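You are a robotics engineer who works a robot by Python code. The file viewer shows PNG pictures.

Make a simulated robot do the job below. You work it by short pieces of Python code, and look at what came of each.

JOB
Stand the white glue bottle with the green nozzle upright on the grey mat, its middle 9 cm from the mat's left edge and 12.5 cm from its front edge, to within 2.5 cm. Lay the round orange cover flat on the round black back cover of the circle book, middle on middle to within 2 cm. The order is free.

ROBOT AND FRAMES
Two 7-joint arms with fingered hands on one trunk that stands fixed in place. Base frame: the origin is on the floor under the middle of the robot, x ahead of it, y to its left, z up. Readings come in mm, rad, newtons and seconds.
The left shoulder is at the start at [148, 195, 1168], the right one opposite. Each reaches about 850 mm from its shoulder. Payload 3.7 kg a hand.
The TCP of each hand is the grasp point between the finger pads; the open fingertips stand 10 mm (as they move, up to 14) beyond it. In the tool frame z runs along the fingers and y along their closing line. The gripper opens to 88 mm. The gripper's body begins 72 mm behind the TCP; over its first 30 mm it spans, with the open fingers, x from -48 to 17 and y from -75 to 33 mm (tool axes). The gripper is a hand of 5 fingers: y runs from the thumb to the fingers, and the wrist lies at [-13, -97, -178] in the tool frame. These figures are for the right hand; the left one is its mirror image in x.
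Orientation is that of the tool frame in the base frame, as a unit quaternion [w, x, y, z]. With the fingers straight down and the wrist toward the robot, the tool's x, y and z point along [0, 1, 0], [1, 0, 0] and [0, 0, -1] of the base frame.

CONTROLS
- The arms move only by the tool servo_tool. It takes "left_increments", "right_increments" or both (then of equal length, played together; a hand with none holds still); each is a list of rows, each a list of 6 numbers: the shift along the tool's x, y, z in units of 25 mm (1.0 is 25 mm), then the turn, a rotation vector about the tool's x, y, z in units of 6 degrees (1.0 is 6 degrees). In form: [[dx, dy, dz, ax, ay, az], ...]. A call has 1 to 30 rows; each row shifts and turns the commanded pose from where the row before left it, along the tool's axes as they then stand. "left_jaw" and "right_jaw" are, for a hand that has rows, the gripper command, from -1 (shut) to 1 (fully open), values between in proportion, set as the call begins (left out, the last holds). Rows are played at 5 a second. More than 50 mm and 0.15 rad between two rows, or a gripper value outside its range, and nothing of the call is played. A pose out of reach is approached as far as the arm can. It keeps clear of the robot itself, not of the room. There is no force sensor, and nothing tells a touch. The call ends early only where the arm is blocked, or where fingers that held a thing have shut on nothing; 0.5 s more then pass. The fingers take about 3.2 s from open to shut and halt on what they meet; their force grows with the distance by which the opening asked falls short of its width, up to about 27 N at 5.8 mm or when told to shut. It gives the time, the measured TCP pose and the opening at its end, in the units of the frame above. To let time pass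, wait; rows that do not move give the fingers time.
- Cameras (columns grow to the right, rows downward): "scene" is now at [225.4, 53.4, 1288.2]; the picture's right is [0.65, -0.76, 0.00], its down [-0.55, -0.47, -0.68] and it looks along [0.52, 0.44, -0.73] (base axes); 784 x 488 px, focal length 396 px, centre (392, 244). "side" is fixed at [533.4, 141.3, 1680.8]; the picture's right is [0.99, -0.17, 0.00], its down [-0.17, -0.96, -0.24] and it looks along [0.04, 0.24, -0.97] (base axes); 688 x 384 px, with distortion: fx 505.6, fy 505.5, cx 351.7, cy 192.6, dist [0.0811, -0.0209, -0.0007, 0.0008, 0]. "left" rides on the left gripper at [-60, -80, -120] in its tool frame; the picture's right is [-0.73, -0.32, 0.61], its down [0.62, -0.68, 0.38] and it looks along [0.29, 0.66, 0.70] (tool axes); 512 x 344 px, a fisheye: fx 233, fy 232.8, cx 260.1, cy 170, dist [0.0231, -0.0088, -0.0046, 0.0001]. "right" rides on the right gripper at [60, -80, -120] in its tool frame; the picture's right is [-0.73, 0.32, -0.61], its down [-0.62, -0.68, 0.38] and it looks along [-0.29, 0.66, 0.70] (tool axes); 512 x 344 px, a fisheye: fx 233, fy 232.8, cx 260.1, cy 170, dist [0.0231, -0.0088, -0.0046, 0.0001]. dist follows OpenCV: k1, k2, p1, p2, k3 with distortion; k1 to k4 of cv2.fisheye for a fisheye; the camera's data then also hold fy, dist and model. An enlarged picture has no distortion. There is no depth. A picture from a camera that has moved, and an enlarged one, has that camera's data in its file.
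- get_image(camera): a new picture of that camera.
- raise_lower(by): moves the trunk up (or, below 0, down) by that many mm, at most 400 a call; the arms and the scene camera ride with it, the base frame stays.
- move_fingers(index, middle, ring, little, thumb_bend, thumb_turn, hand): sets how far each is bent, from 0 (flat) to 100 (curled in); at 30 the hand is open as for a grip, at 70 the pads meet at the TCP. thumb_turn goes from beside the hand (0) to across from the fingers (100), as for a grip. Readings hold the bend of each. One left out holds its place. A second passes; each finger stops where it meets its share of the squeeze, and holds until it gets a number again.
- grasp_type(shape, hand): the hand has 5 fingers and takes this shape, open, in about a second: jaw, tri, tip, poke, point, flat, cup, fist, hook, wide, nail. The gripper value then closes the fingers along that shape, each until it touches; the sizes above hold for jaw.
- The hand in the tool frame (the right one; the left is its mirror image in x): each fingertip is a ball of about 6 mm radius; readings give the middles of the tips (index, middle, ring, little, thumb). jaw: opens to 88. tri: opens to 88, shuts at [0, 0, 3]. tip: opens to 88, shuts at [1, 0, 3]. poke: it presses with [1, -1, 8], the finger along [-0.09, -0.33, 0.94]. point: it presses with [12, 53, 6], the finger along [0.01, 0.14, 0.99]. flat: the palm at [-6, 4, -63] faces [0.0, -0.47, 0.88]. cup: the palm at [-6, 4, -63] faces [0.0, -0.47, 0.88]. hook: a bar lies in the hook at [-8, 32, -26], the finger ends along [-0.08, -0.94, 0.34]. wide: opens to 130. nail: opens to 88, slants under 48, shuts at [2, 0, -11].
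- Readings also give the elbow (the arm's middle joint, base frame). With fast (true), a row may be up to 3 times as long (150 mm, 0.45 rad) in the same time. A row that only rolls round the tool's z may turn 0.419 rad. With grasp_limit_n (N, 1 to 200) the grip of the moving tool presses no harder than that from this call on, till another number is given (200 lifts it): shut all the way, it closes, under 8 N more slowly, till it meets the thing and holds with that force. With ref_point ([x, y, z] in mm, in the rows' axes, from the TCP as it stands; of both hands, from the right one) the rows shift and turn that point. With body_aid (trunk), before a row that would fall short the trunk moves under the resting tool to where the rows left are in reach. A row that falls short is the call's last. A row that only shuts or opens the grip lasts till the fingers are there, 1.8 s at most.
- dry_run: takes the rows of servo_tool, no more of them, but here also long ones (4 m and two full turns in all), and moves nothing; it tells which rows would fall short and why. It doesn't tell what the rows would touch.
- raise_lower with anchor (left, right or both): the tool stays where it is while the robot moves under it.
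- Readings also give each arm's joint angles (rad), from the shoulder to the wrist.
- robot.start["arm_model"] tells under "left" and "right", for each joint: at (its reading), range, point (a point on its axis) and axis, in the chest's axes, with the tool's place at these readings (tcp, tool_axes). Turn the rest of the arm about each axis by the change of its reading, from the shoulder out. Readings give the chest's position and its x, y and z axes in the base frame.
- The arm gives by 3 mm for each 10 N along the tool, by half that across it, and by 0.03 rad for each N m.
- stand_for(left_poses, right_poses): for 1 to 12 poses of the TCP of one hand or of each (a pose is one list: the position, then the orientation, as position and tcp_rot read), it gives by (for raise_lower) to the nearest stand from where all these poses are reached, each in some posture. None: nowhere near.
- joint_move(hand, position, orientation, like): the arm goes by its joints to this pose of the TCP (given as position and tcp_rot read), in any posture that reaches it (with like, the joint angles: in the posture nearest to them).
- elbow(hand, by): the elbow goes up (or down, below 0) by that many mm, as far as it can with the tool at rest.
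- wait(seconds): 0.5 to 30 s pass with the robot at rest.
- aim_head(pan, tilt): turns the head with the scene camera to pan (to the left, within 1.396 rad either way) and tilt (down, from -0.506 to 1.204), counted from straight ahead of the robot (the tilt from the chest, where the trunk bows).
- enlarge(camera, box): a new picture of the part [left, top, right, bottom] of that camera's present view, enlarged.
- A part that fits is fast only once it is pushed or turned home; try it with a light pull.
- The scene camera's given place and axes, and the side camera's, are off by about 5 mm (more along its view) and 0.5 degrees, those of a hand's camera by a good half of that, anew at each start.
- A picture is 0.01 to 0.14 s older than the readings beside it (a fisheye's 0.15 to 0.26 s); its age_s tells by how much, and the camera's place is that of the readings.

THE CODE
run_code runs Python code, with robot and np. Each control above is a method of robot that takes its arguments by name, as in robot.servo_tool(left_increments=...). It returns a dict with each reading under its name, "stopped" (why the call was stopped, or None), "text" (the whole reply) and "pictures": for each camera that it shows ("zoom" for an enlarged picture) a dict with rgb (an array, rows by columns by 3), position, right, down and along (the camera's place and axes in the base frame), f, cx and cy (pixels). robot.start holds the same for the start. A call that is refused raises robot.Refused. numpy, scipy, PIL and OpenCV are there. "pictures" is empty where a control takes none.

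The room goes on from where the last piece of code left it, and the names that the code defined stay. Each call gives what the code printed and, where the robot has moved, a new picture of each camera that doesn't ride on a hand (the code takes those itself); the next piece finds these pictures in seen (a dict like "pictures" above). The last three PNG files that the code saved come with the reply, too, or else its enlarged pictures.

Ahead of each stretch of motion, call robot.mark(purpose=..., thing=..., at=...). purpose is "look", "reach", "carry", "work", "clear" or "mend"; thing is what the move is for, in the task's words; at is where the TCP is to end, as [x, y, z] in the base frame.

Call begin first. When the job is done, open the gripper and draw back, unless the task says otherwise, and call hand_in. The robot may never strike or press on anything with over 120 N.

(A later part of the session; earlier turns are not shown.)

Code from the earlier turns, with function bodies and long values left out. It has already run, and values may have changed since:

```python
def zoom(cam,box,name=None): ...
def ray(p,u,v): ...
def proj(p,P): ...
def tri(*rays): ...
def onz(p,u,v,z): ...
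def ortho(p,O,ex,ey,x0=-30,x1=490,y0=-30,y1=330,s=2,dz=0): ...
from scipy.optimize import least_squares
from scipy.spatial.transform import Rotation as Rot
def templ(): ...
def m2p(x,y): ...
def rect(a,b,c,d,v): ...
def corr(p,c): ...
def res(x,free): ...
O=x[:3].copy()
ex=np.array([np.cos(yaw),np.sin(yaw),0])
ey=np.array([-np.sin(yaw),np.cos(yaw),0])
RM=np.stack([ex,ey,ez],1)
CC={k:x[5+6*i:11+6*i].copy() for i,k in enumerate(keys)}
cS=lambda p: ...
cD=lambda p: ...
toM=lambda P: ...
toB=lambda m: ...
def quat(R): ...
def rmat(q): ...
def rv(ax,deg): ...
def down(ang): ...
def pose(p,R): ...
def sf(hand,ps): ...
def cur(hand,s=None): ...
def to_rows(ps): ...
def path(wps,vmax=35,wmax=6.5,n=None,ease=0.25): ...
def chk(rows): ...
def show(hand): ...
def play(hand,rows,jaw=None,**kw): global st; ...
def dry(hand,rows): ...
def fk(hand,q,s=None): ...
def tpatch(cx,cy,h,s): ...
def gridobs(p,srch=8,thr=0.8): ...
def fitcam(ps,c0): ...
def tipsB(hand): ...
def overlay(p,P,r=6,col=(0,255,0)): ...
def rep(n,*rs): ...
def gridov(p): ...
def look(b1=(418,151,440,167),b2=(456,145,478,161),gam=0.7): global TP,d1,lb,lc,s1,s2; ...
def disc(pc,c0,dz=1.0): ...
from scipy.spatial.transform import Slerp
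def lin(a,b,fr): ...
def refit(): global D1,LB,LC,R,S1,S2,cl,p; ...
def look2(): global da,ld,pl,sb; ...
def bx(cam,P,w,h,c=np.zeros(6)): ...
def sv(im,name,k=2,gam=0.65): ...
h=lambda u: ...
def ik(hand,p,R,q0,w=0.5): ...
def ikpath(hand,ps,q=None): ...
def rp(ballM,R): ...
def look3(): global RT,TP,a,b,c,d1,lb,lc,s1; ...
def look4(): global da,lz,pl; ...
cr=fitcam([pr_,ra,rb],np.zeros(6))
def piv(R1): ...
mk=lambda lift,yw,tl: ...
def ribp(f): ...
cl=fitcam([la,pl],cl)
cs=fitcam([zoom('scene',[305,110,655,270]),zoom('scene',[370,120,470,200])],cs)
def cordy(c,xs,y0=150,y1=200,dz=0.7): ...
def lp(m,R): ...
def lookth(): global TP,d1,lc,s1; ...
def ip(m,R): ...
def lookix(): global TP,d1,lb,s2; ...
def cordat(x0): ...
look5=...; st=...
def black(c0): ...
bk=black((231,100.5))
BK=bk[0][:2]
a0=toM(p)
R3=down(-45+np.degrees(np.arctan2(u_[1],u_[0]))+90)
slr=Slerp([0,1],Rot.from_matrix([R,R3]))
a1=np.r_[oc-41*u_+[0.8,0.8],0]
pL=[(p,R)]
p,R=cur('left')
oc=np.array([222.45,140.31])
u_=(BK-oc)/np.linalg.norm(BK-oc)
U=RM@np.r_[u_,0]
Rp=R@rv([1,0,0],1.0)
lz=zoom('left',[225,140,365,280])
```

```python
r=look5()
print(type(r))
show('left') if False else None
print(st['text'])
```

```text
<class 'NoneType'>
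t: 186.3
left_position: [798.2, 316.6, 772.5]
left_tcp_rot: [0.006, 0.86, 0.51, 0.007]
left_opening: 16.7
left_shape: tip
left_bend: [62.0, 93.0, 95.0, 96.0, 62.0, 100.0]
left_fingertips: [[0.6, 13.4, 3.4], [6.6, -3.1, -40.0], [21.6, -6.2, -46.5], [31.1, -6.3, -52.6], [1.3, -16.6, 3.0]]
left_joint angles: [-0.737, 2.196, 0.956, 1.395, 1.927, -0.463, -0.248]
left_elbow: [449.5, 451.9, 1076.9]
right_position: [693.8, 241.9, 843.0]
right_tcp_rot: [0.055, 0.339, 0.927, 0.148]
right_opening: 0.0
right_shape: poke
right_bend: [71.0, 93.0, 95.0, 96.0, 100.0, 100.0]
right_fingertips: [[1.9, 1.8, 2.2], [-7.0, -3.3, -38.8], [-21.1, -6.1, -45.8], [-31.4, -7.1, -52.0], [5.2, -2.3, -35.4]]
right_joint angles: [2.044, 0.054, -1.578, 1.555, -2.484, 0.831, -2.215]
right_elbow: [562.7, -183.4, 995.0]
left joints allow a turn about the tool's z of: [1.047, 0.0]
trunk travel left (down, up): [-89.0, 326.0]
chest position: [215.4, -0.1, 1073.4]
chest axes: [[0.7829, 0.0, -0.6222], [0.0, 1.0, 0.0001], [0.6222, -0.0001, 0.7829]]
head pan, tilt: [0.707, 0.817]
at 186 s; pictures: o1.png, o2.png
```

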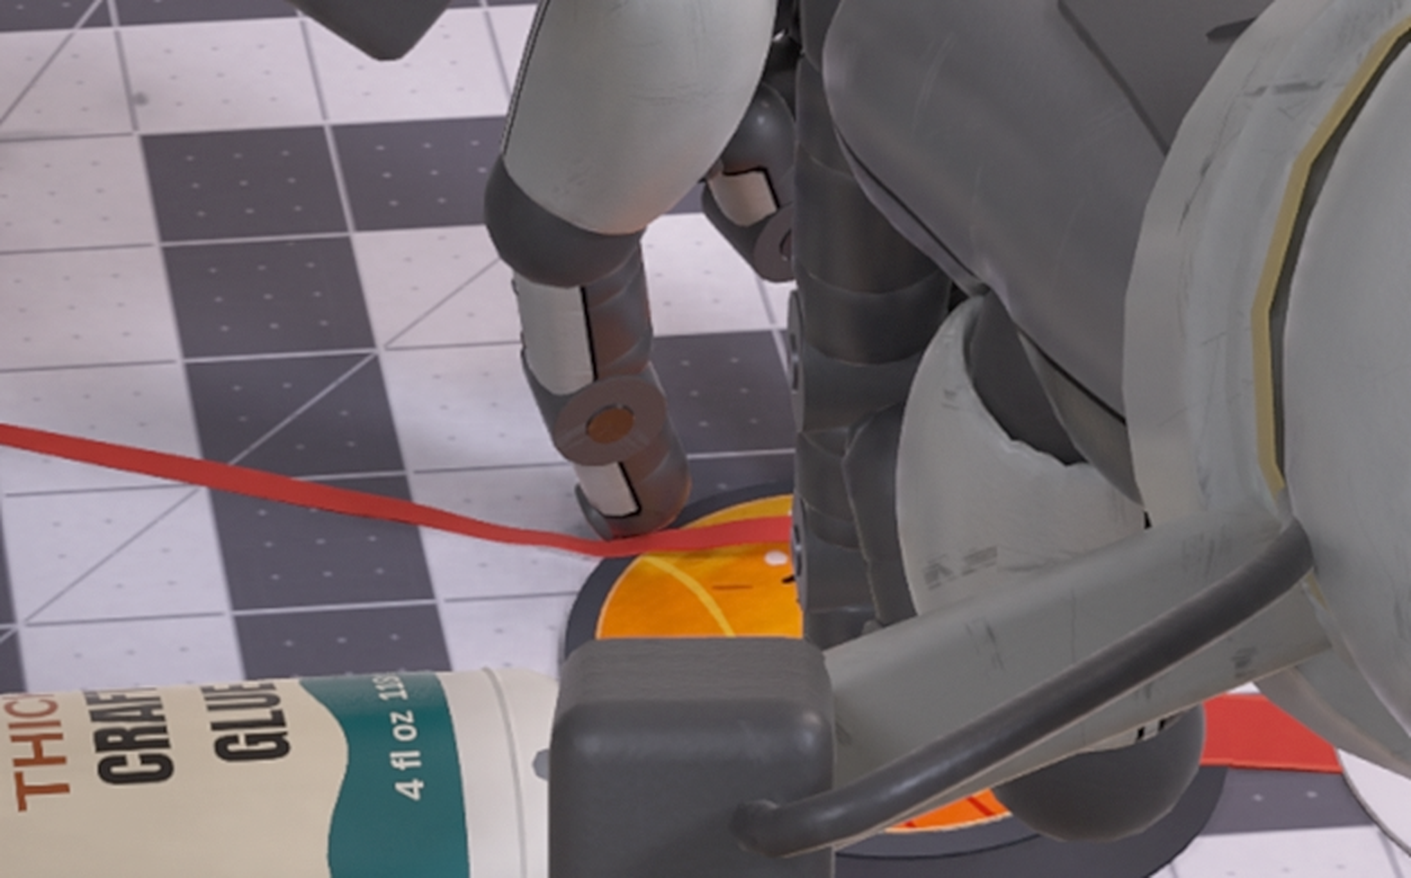

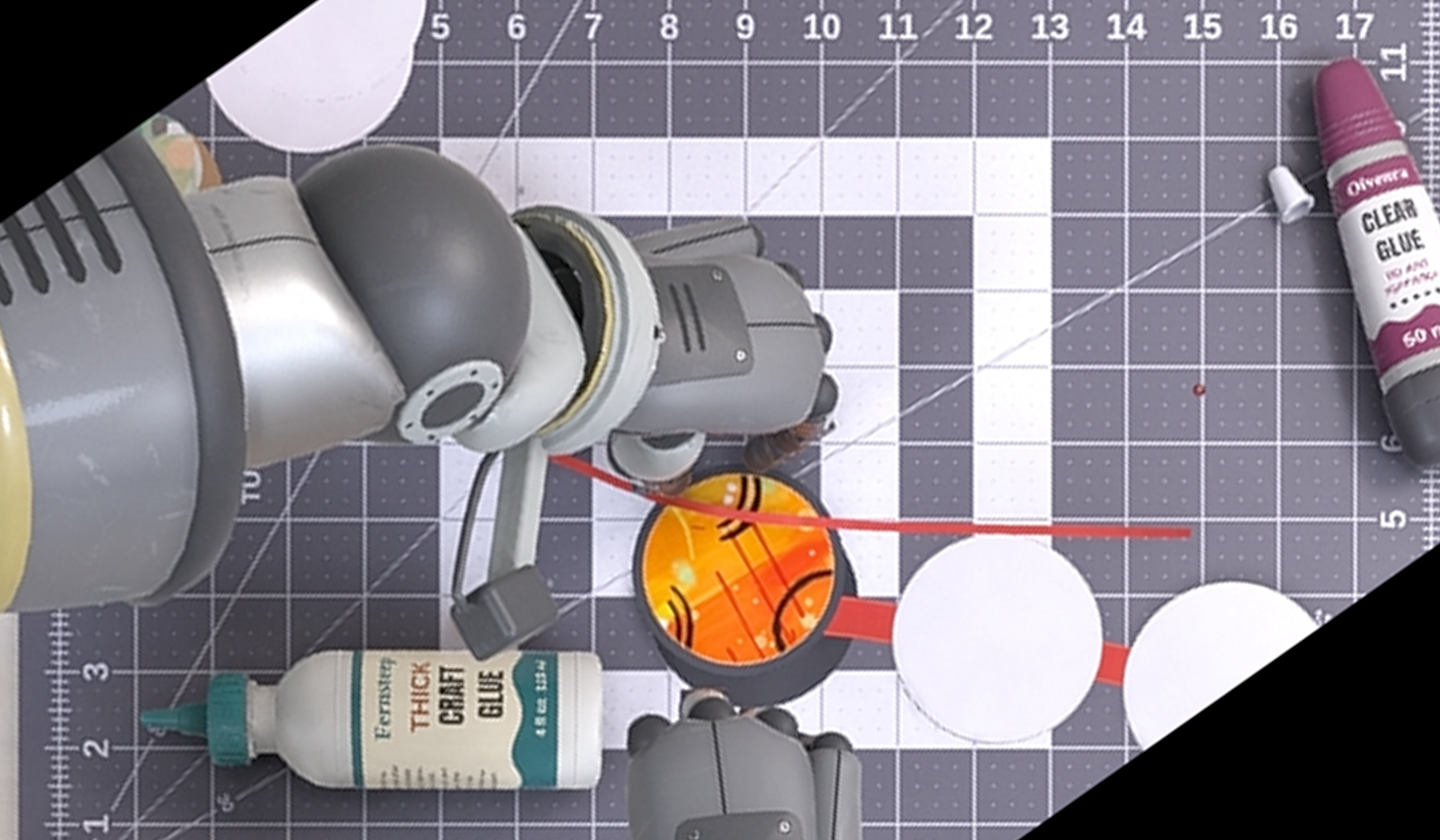

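```python
pc=cD(bx('side',toB((235,103,0)),60,34,CC['d_all']))
sv(ortho(pc,O,ex,ey,180,300,55,155,10,1.0),'o1.png',1,0.6)
pl=bx('left',toB((245,100,1)),120,80,cl);sv(pl['rgb'],'o2.png',2.4,0.7)
pr=bx('right',toB((245,100,1)),120,80,cr);sv(pr['rgb'],'o3.png',2.4,0.7)
```

```text
at 186 s; pictures: o1.png, o2.png, o3.png
```

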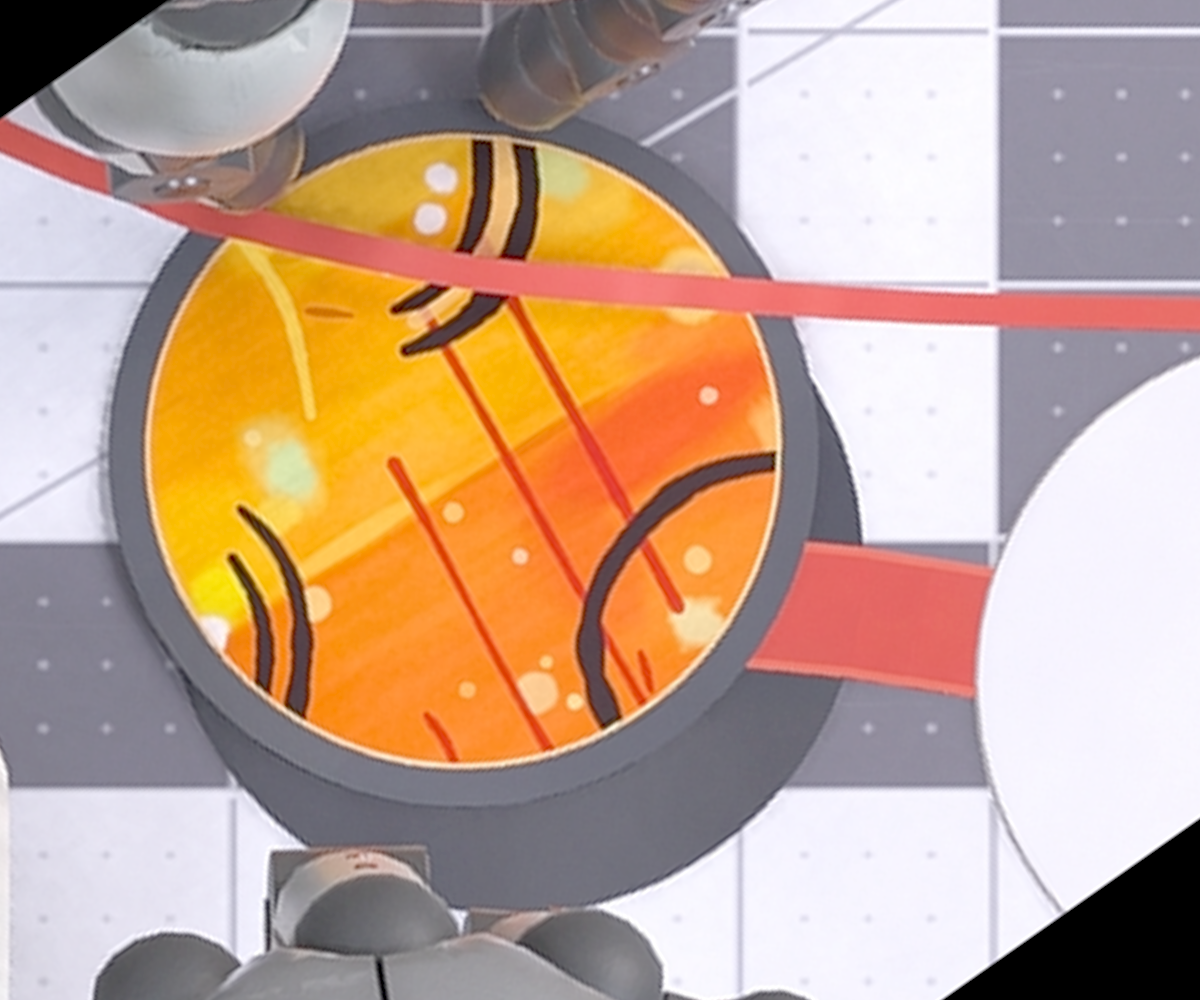

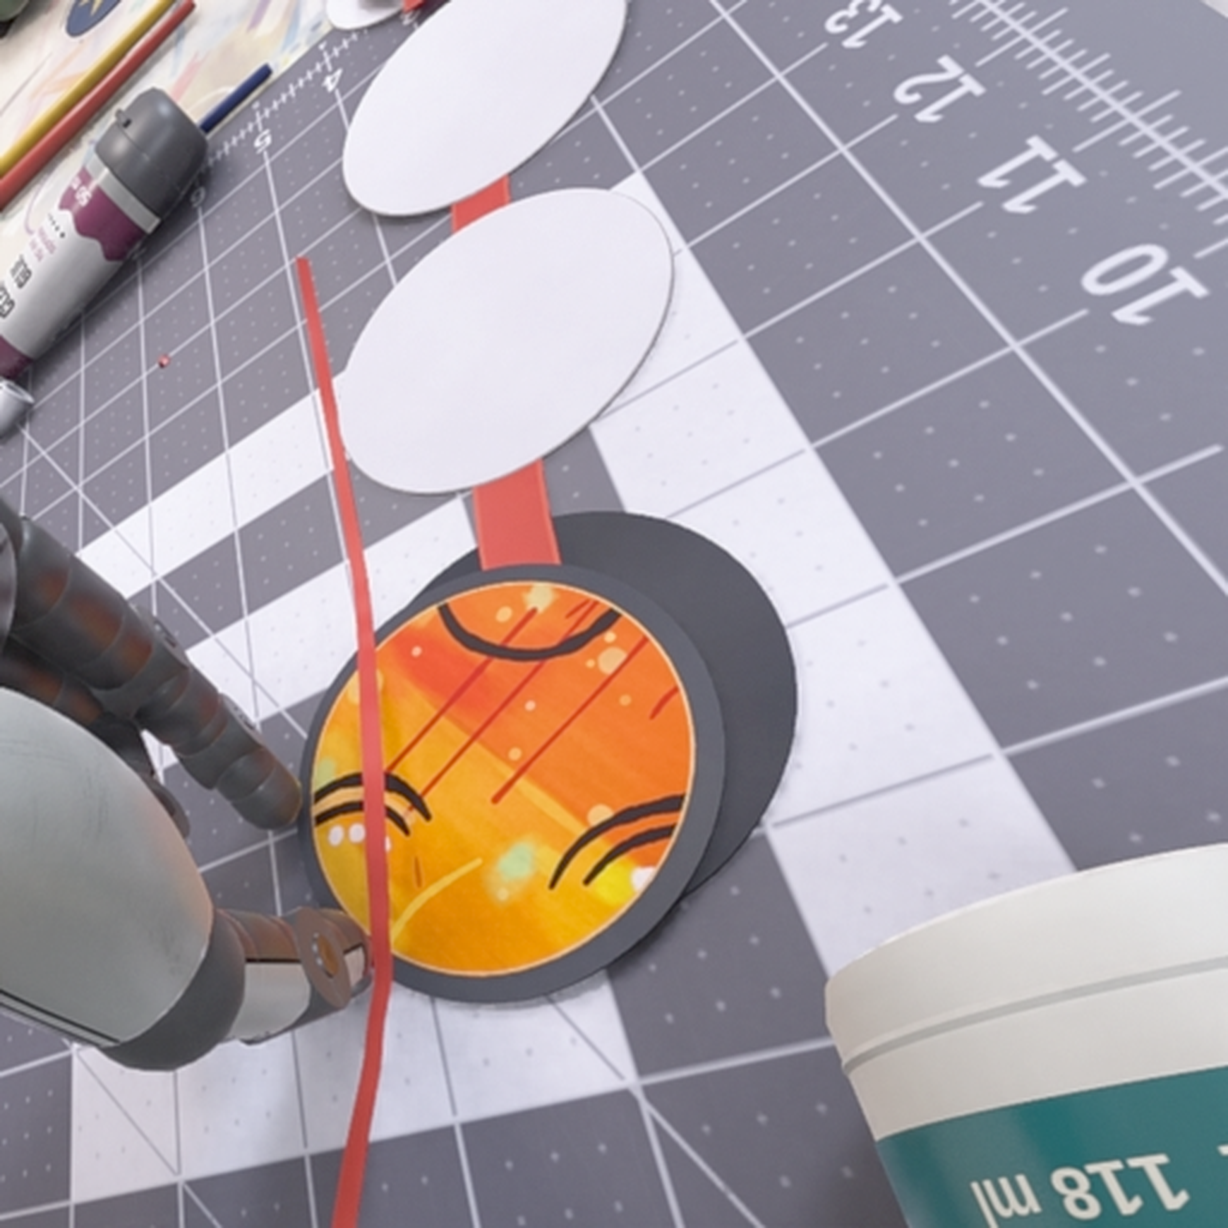

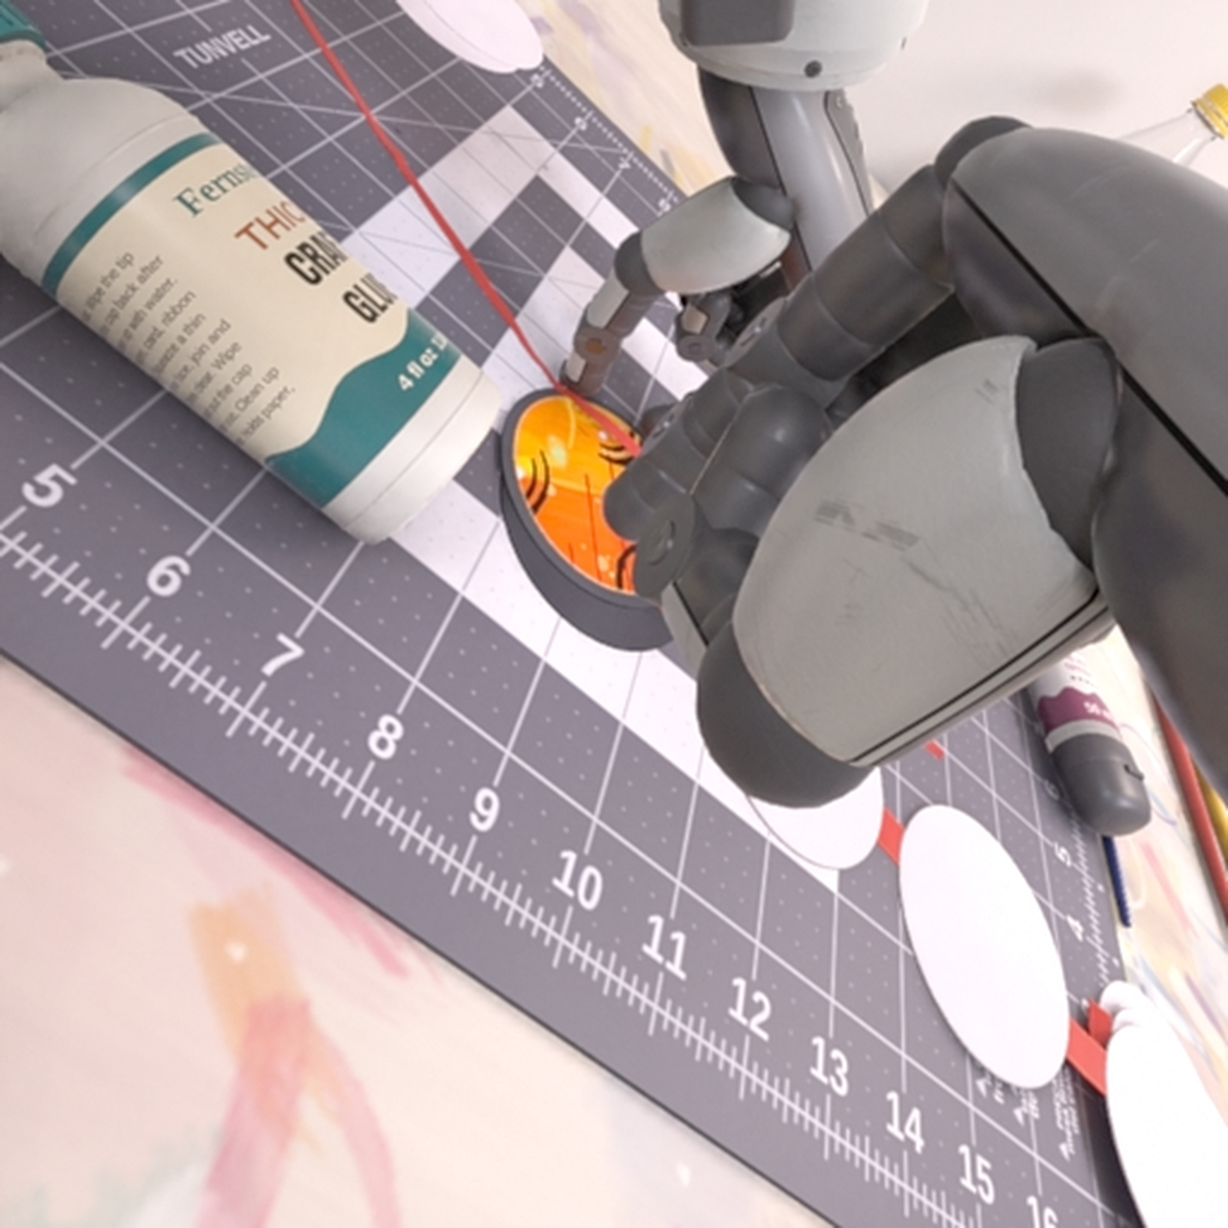

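```python
p,R=cur('left')
tg=p+RM@np.array([4.0,-9.0,0.2])
robot.mark(purpose='carry',thing='round orange cover',at=[float(v) for v in tg])
rows=to_rows(lin((p,R),(tg,R),[0.2,0.5,0.8,1.0]))
play('left',rows)
pc=cD(bx('side',toB((235,103,0)),60,34,CC['d_all']))
sv(ortho(pc,O,ex,ey,180,300,55,155,10,1.0),'o1.png',1,0.6)
print(disc(pc,(230,101),1.5))
pl=bx('left',toB((225,110,1)),120,80,cl);sv(pl['rgb'],'o2.png',2.4,0.7)
```

```text
t 187.3 stopped None M [223.85 133.07   6.78] open 18.0 bend [62.0, 93.0, 95.0, 96.0, 61.0, 100.0]
 axes M [[-0.281, 0.96, 0.005], [0.96, 0.281, 0.015], [0.013, 0.009, -1.0]]
 q [-0.71, 2.201, 0.922, 1.436, 1.883, -0.442, -0.178] elbow [445.9, 450.0, 1081.5]
 tips tool [[0.6, 13.4, 3.4], [6.6, -3.1, -40.0], [21.6, -6.2, -46.5], [31.1, -6.3, -52.6], [-1.1, -14.4, 2.5]]
 tips M [[236.6, 137.4, 3.6], [218.5, 138.2, 46.8], [211.2, 151.6, 53.3], [208.4, 160.7, 59.4], [210.4, 128.0, 4.1]]
(array([233.4 ,  98.76,  31.87]), 106)
at 187 s; pictures: scene, side, o1.png, o2.png
```

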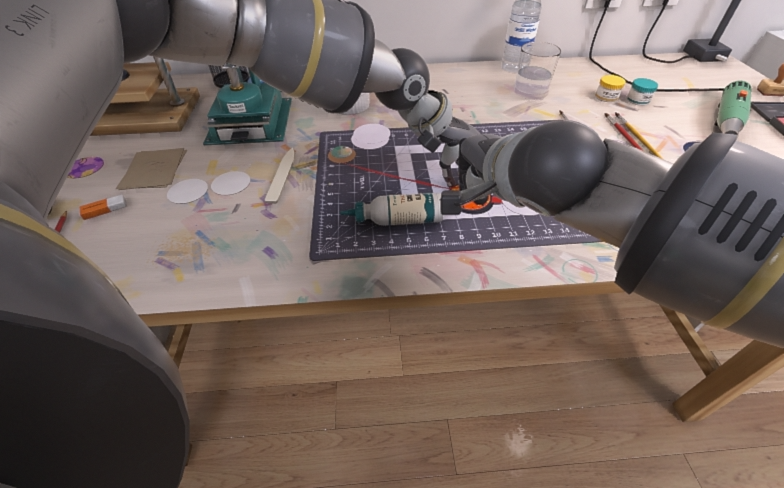

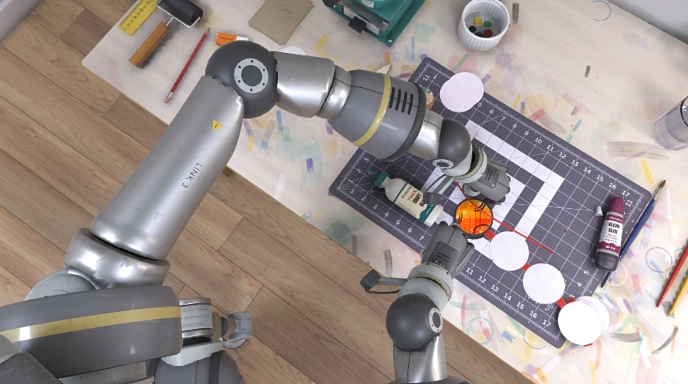

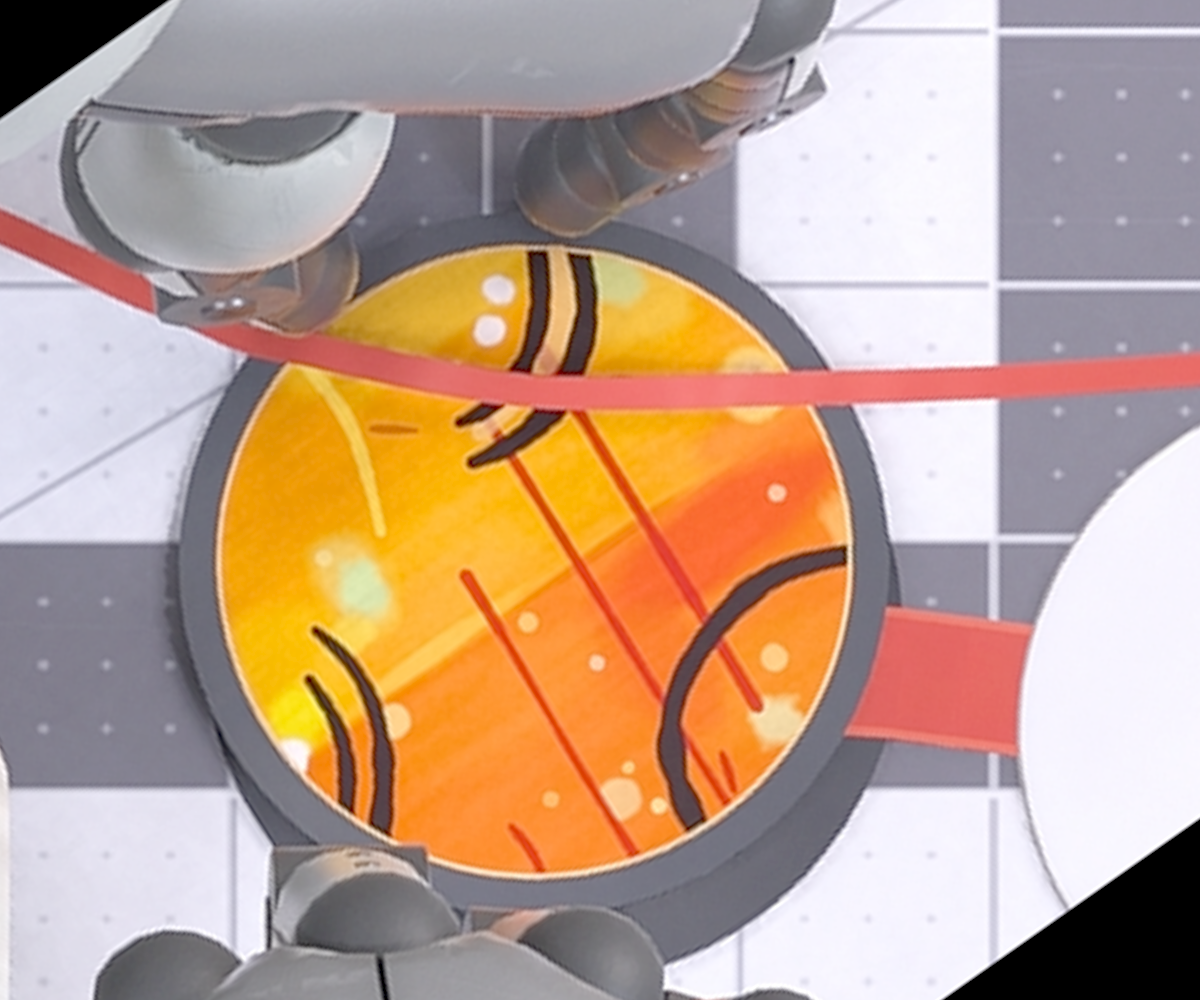

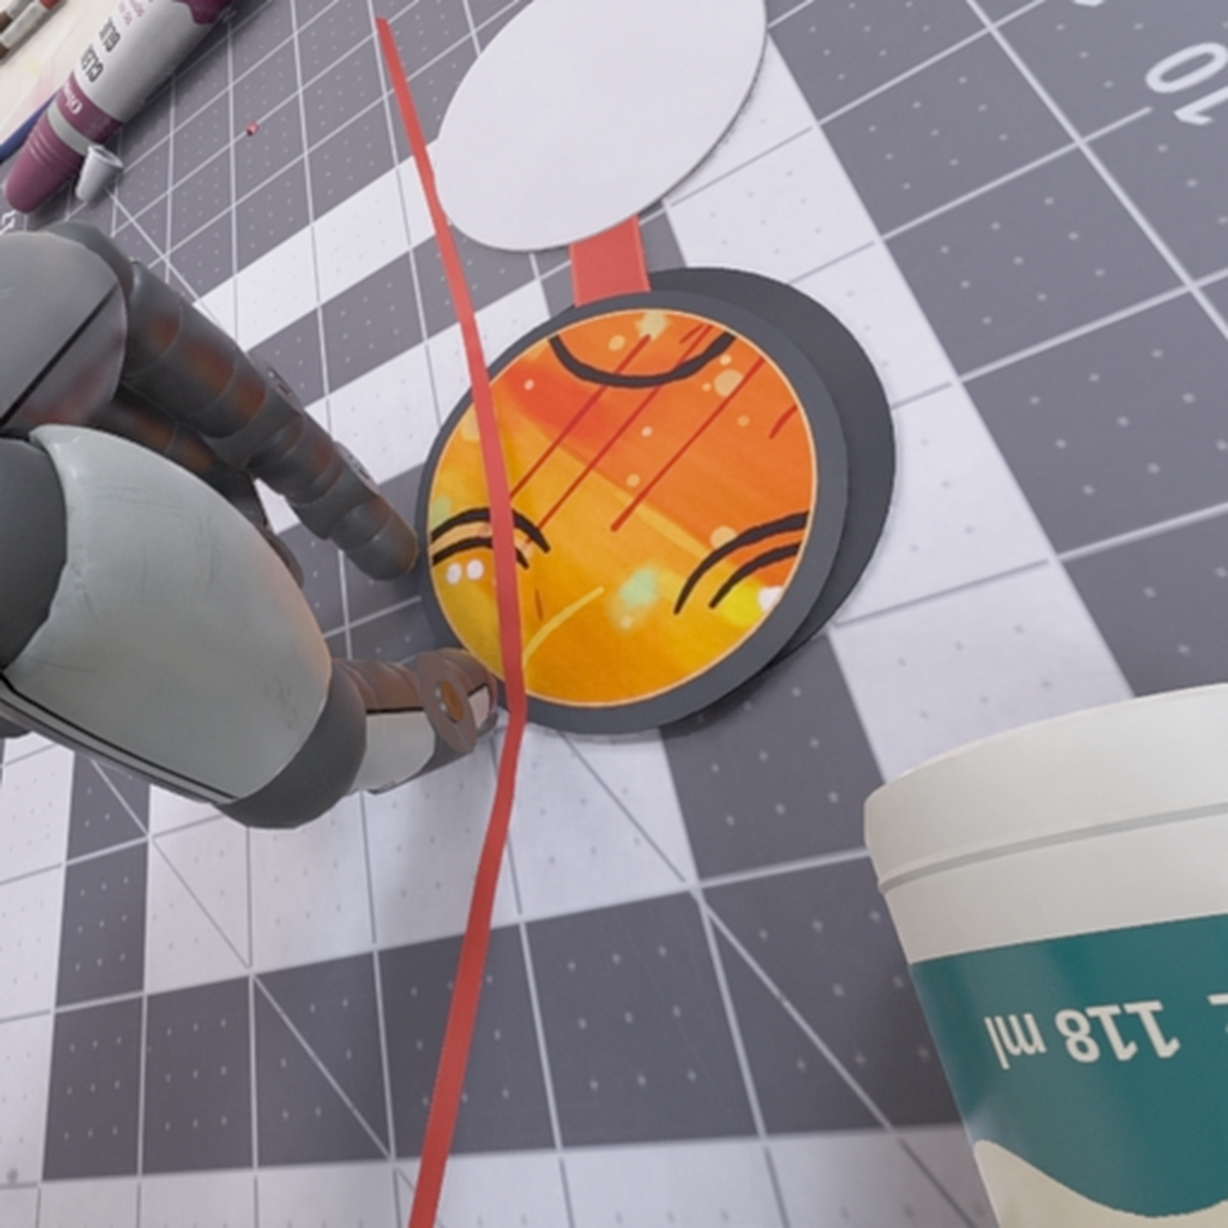

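```python
p,R=cur('left')
th=np.array([-0.5,-14.8,2.6])
Rt=down(-45+16)@rv([1,0,0],-8)
print('axes',(RM.T@Rt).T.round(3))
def at_thumb(m,R_): return (toB(m)-R_@th,R_)
Rmid=Slerp([0,1],Rot.from_matrix([R,Rt]))
wps=[(p,R),at_thumb((206.5,133.5,5.5),R),at_thumb((197,134,18),Rmid(0.4).as_matrix()),at_thumb((177,122,17),Rmid(0.9).as_matrix()),at_thumb((171,121,5.0),Rt)]
ps=path(wps,vmax=9,wmax=3)
rows=to_rows(ps);chk(rows)
for a in ps: print(toM(a[0]+a[1]@th).round(1),toM(a[0]+a[1]@np.array([0.6,13.4,3.4])).round(1))
dry('left',rows)
```

```text
axes [[-0.28  0.96  0.  ]
 [ 0.95  0.27  0.14]
 [ 0.13  0.04 -0.99]]
rows 10 max mm 8.878207278357596 max rad 0.02867674992470415
[209.8 128.4   4. ] [236.6 137.4   3.6]
[208.7 130.8   4.3] [235.4 139.8   3.9]
[205.8 133.6   6. ] [232.6 142.6   5.7]
[201.8 133.9  13. ] [228.5 142.8  13.2]
[197.2 134.   18. ] [224.  142.9  19. ]
[191.1 131.6  17.6] [217.9 140.5  19.4]
[184.  126.3  17.3] [210.8 135.2  19.6]
[178.  122.3  17. ] [204.6 131.1  19.8]
[173.9 121.4  13.8] [200.6 130.2  16.7]
[171.7 121.    7.8] [198.4 129.8  10.9]
[171. 121.   5.] [197.6 129.8   8.1]
every row is in reach
left fingertips at the last pose, as now bent (base frame): [[773.0, 322.0, 773.0], [757.0, 339.0, 813.0], [760.0, 353.0, 818.0], [763.0, 363.0, 824.0], [748.0, 335.0, 770.0]]
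at 187 s; pictures: scene, side
```

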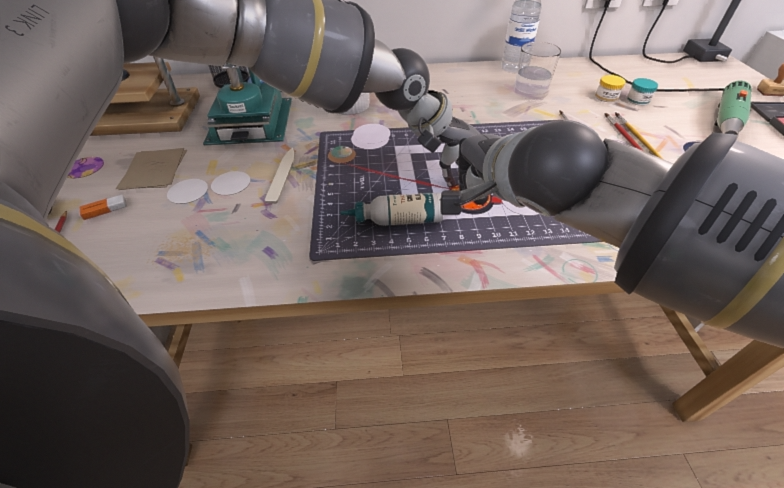

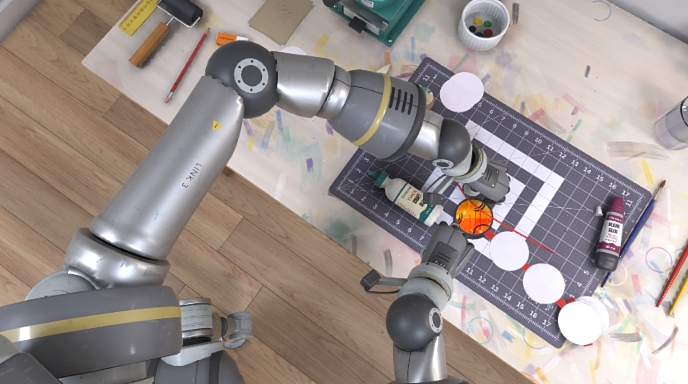

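```python
robot.mark(purpose='mend',thing='loose red ribbon',at=[float(v) for v in ps[-1][0]])
play('left',rows)
look5((180,130,3))
pl=bx('left',toB((195,120,1)),120,80,cl);sv(pl['rgb'],'o3.png',2.4,0.7)
```

```text
t 189.7 stopped None M [185.59 123.52  10.48] open 16.4 bend [62.0, 93.0, 95.0, 96.0, 63.0, 100.0]
 axes M [[-0.282, 0.96, -0.0], [0.95, 0.279, 0.141], [0.136, 0.039, -0.99]]
 q [-0.7, 2.025, 0.913, 1.593, 1.834, -0.312, -0.22] elbow [400.1, 483.1, 1076.7]
 tips tool [[0.6, 13.4, 3.4], [6.6, -3.1, -40.0], [21.6, -6.2, -46.5], [31.1, -6.3, -52.6], [-0.3, -15.5, 1.9]]
 tips M [[198.6, 128.0, 9.0], [175.4, 127.4, 49.6], [167.3, 140.7, 55.6], [163.7, 149.5, 61.7], [171.2, 119.0, 6.4]]
at 190 s; pictures: scene, side, o1.png, o2.png, o3.png
```

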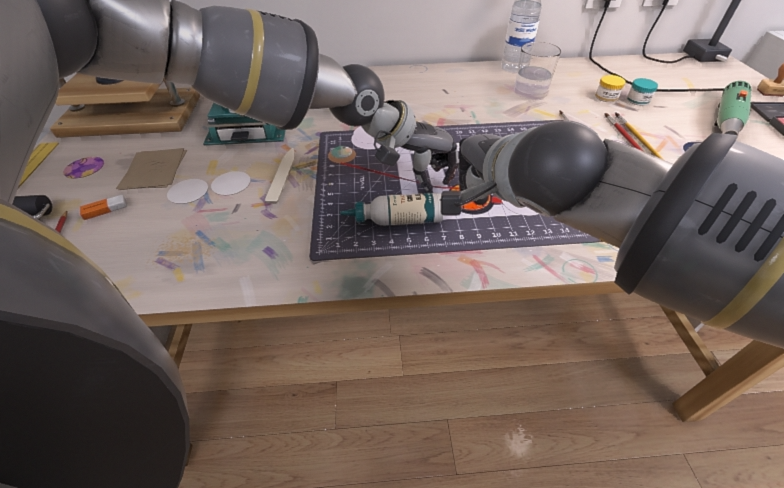

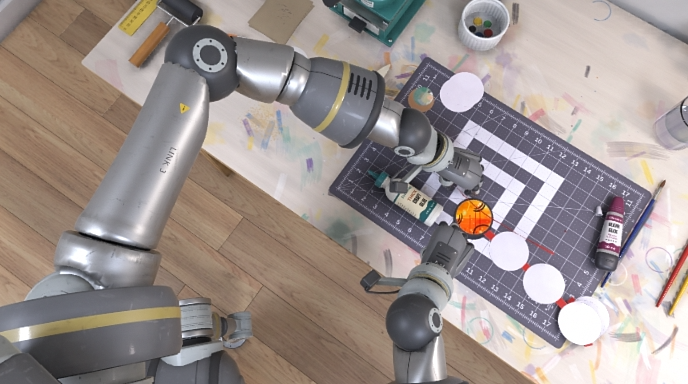

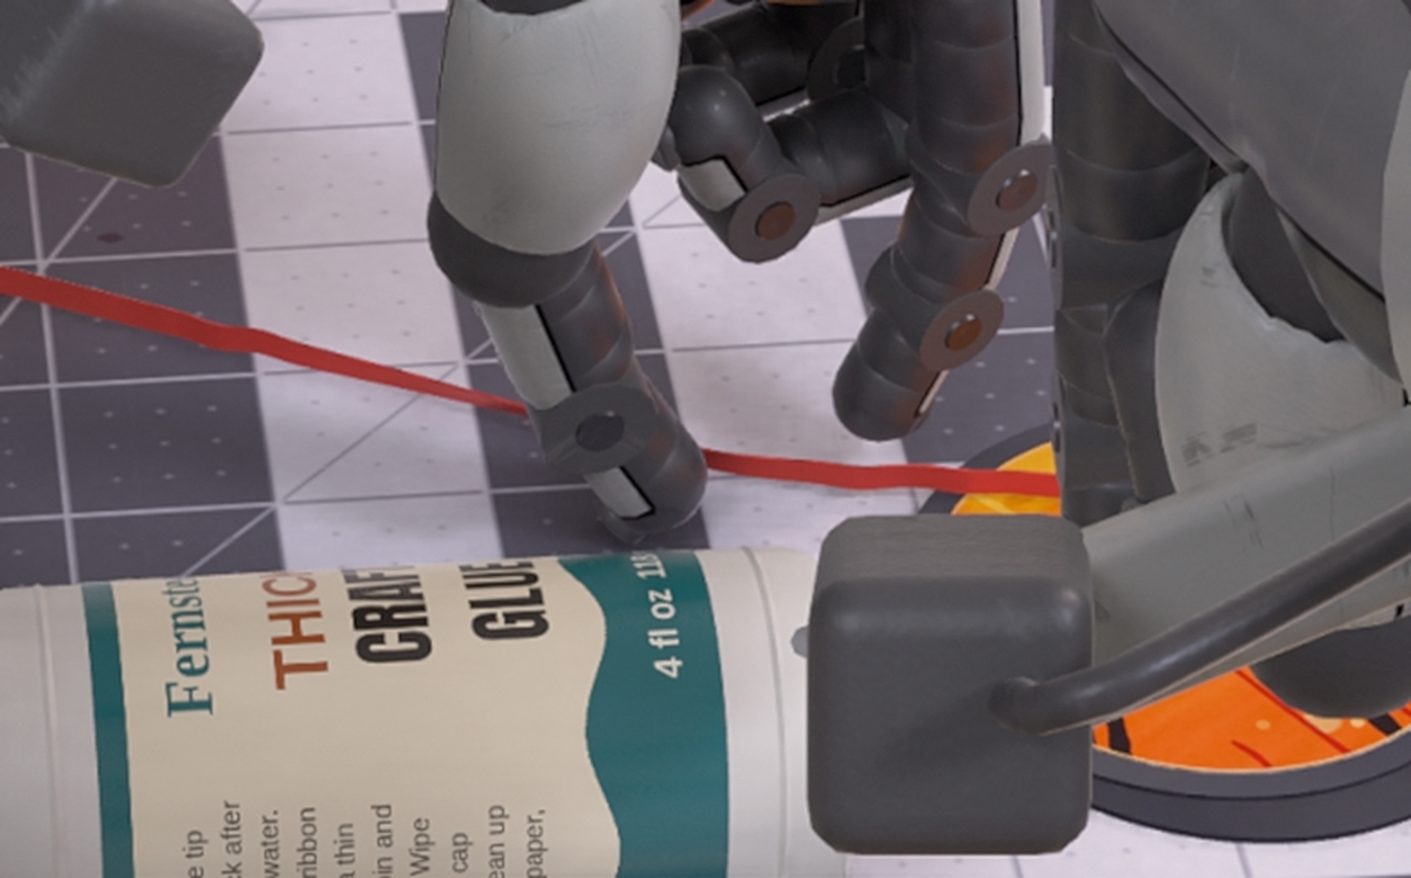

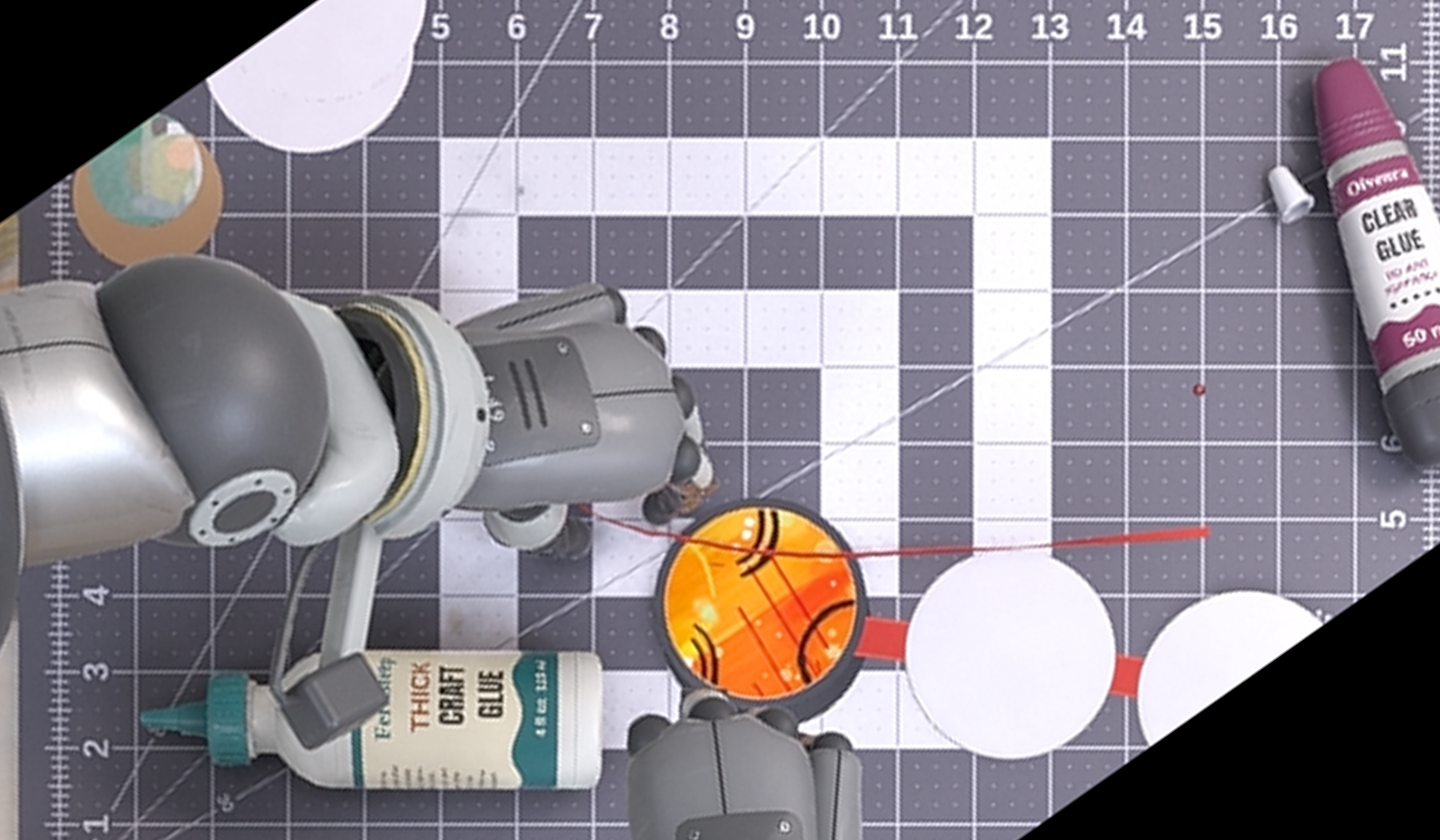

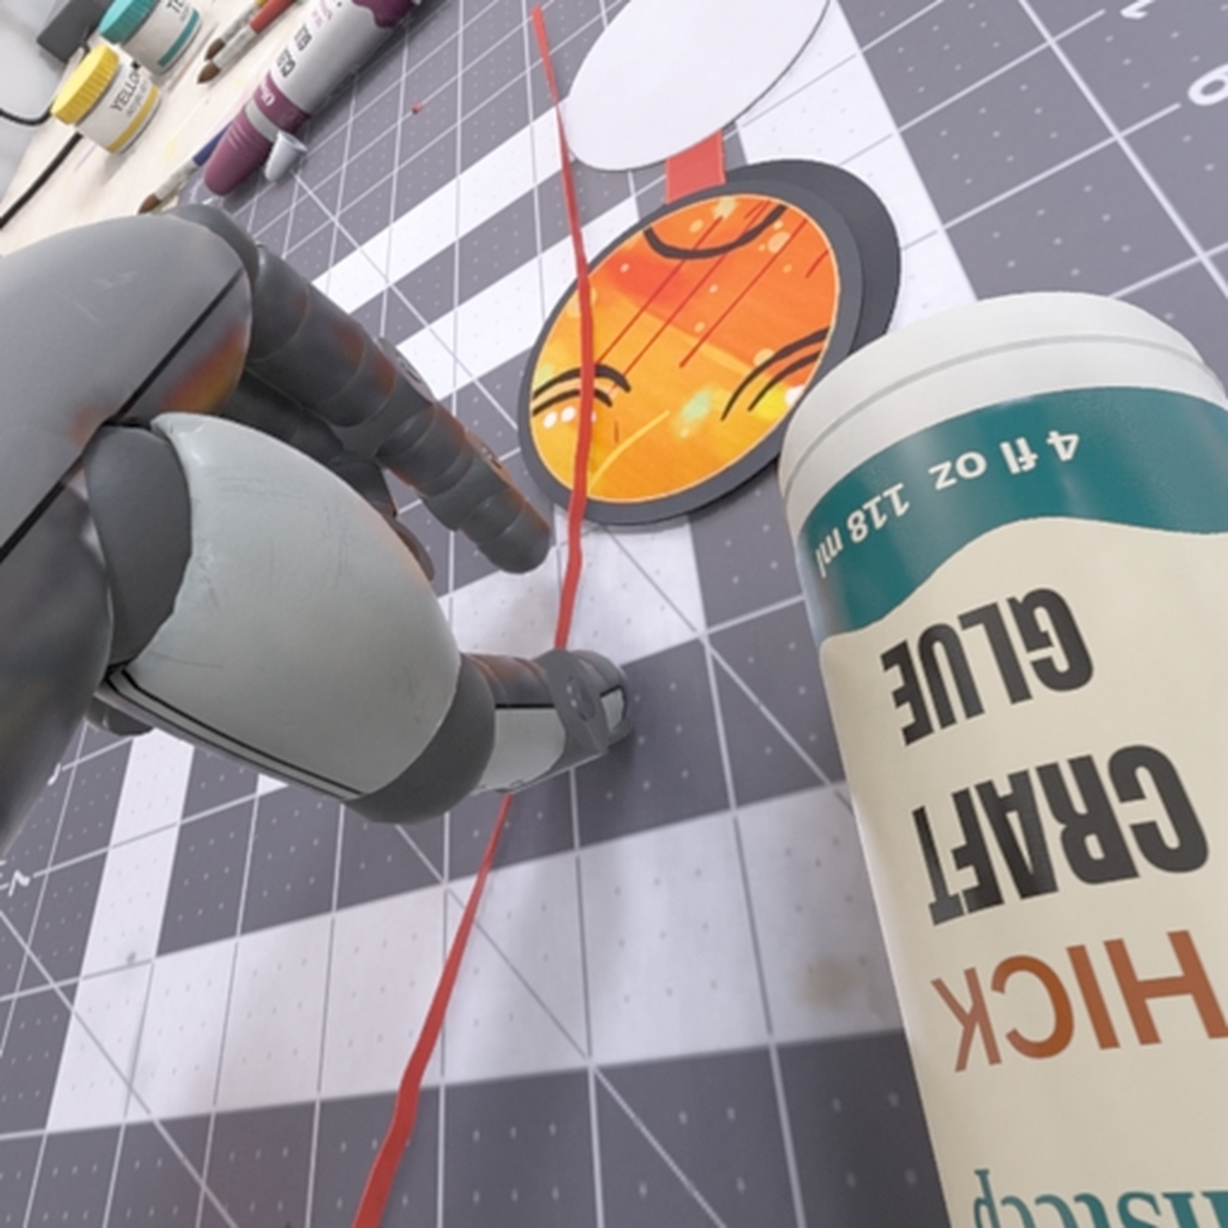

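```python
T=tipsB('left')[4]
a=bx('scene',T,14,10,cs);sv(a['rgb'],'o1.png',1.3,0.5)
b=bx('right',T,30,22,cr);sv(b['rgb'],'o2.png',1.6,0.5)
c=bx('left',T,40,30,cl);sv(c['rgb'],'o3.png',1.6,0.5)
for p_,k in((a,1.3),(b,1.6),(c,1.6)):
    print(proj(p_,np.array([T,toB(toM(T)*[1,1,0]+[-1,-0.6,0])]))*k)
```

```text
[[459.31 329.8 ]
 [442.32 400.33]]
[[438.84 395.26]
 [386.47 432.08]]
[[401.8  367.58]
 [468.43 409.72]]
at 190 s; pictures: o1.png, o2.png, o3.png
```

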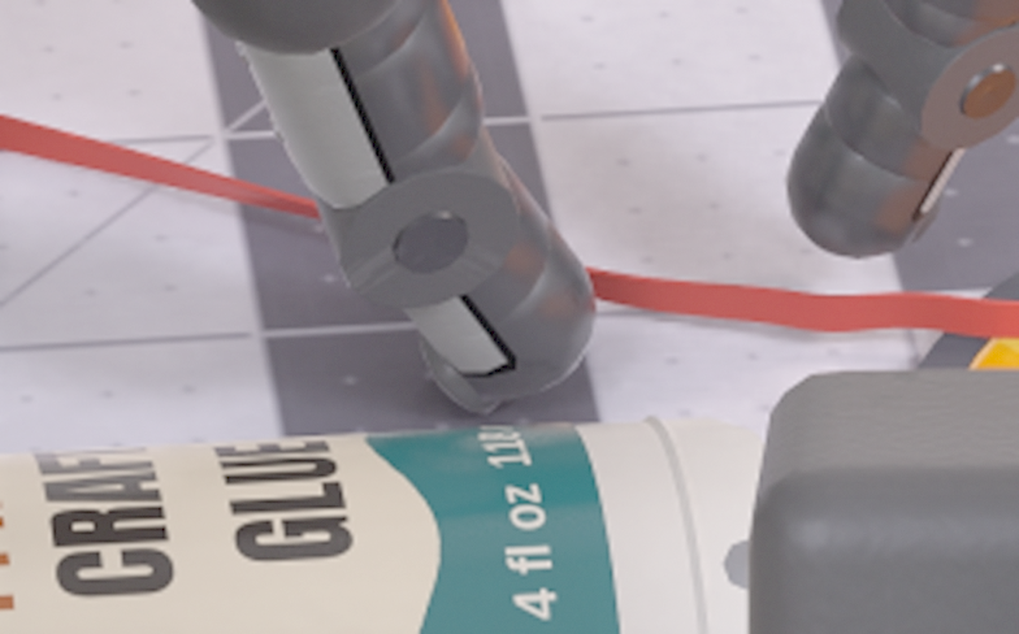

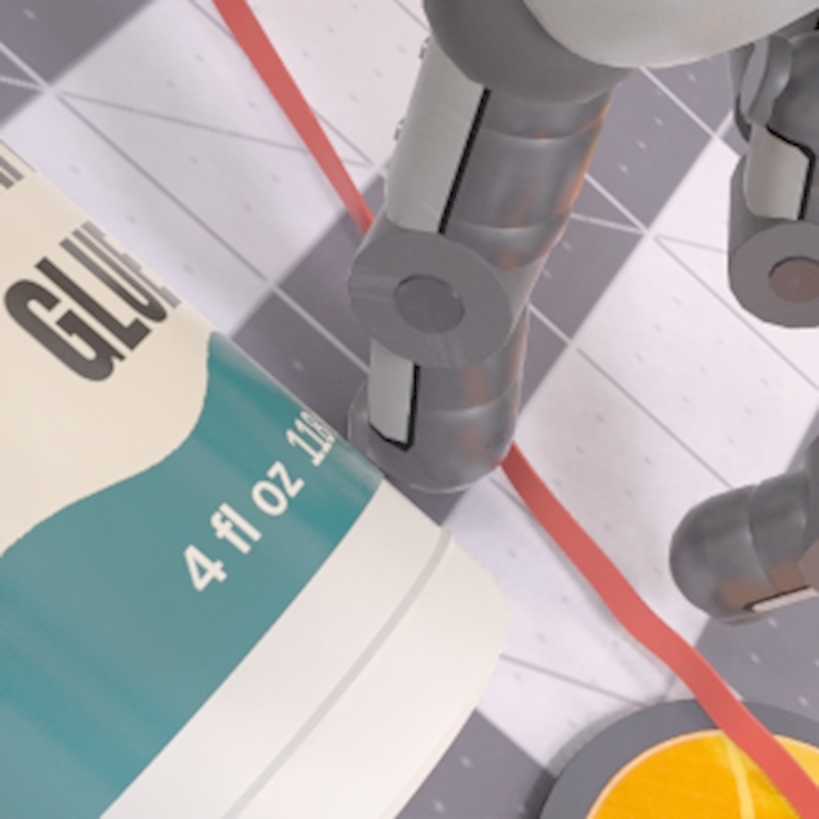

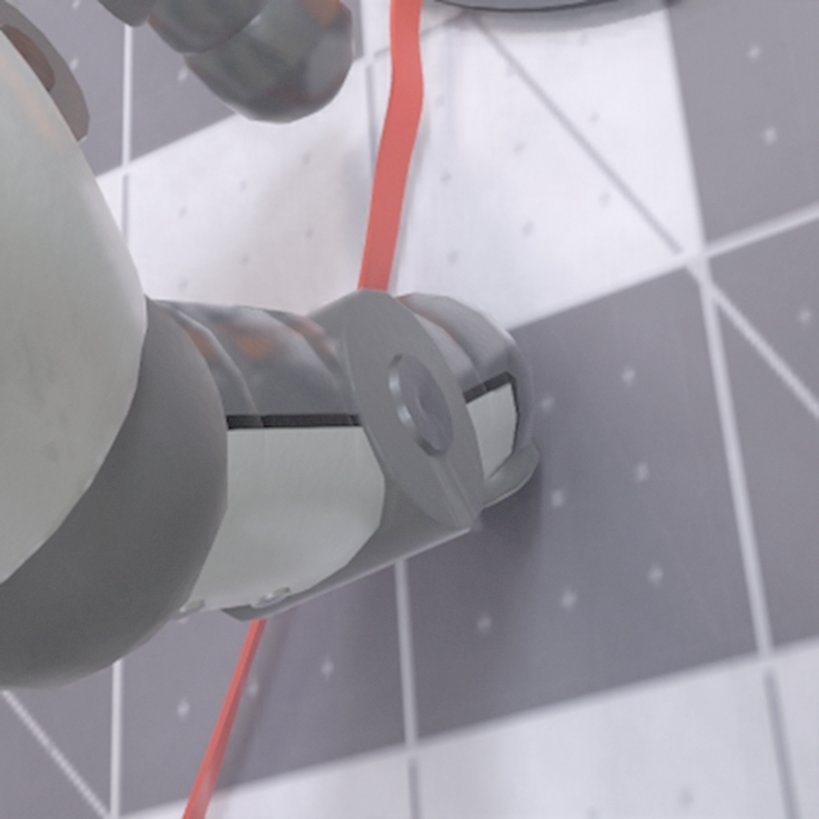

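```python
p,R=cur('left')
tg=p+RM@np.array([10,38,-0.8])
robot.mark(purpose='mend',thing='loose red ribbon',at=[float(v) for v in p+RM@np.array([19,72,-0.8])])
rows=to_rows(lin((p,R),(tg,R),[0.1,0.3,0.5,0.7,0.88,1.0]))
play('left',rows)
look5((190,150,3))
pl=bx('left',toB((200,140,1)),120,80,cl);sv(pl['rgb'],'o3.png',2.4,0.7)
```

```text
t 191.3 stopped None M [196.2  161.14  10.88] open 17.3 bend [62.0, 93.0, 95.0, 96.0, 62.0, 100.0]
 axes M [[-0.282, 0.96, -0.002], [0.95, 0.279, 0.14], [0.135, 0.038, -0.99]]
 q [-0.834, 2.079, 1.08, 1.396, 2.058, -0.4, -0.483] elbow [420.4, 473.6, 1058.3]
 tips tool [[0.6, 13.4, 3.4], [6.6, -3.1, -40.0], [21.6, -6.2, -46.5], [31.1, -6.3, -52.6], [-1.3, -14.9, 2.0]]
 tips M [[209.2, 165.6, 9.4], [186.0, 165.1, 50.0], [177.9, 178.4, 56.0], [174.3, 187.2, 62.0], [182.7, 155.8, 6.8]]
at 191 s; pictures: scene, side, o1.png, o2.png, o3.png
```

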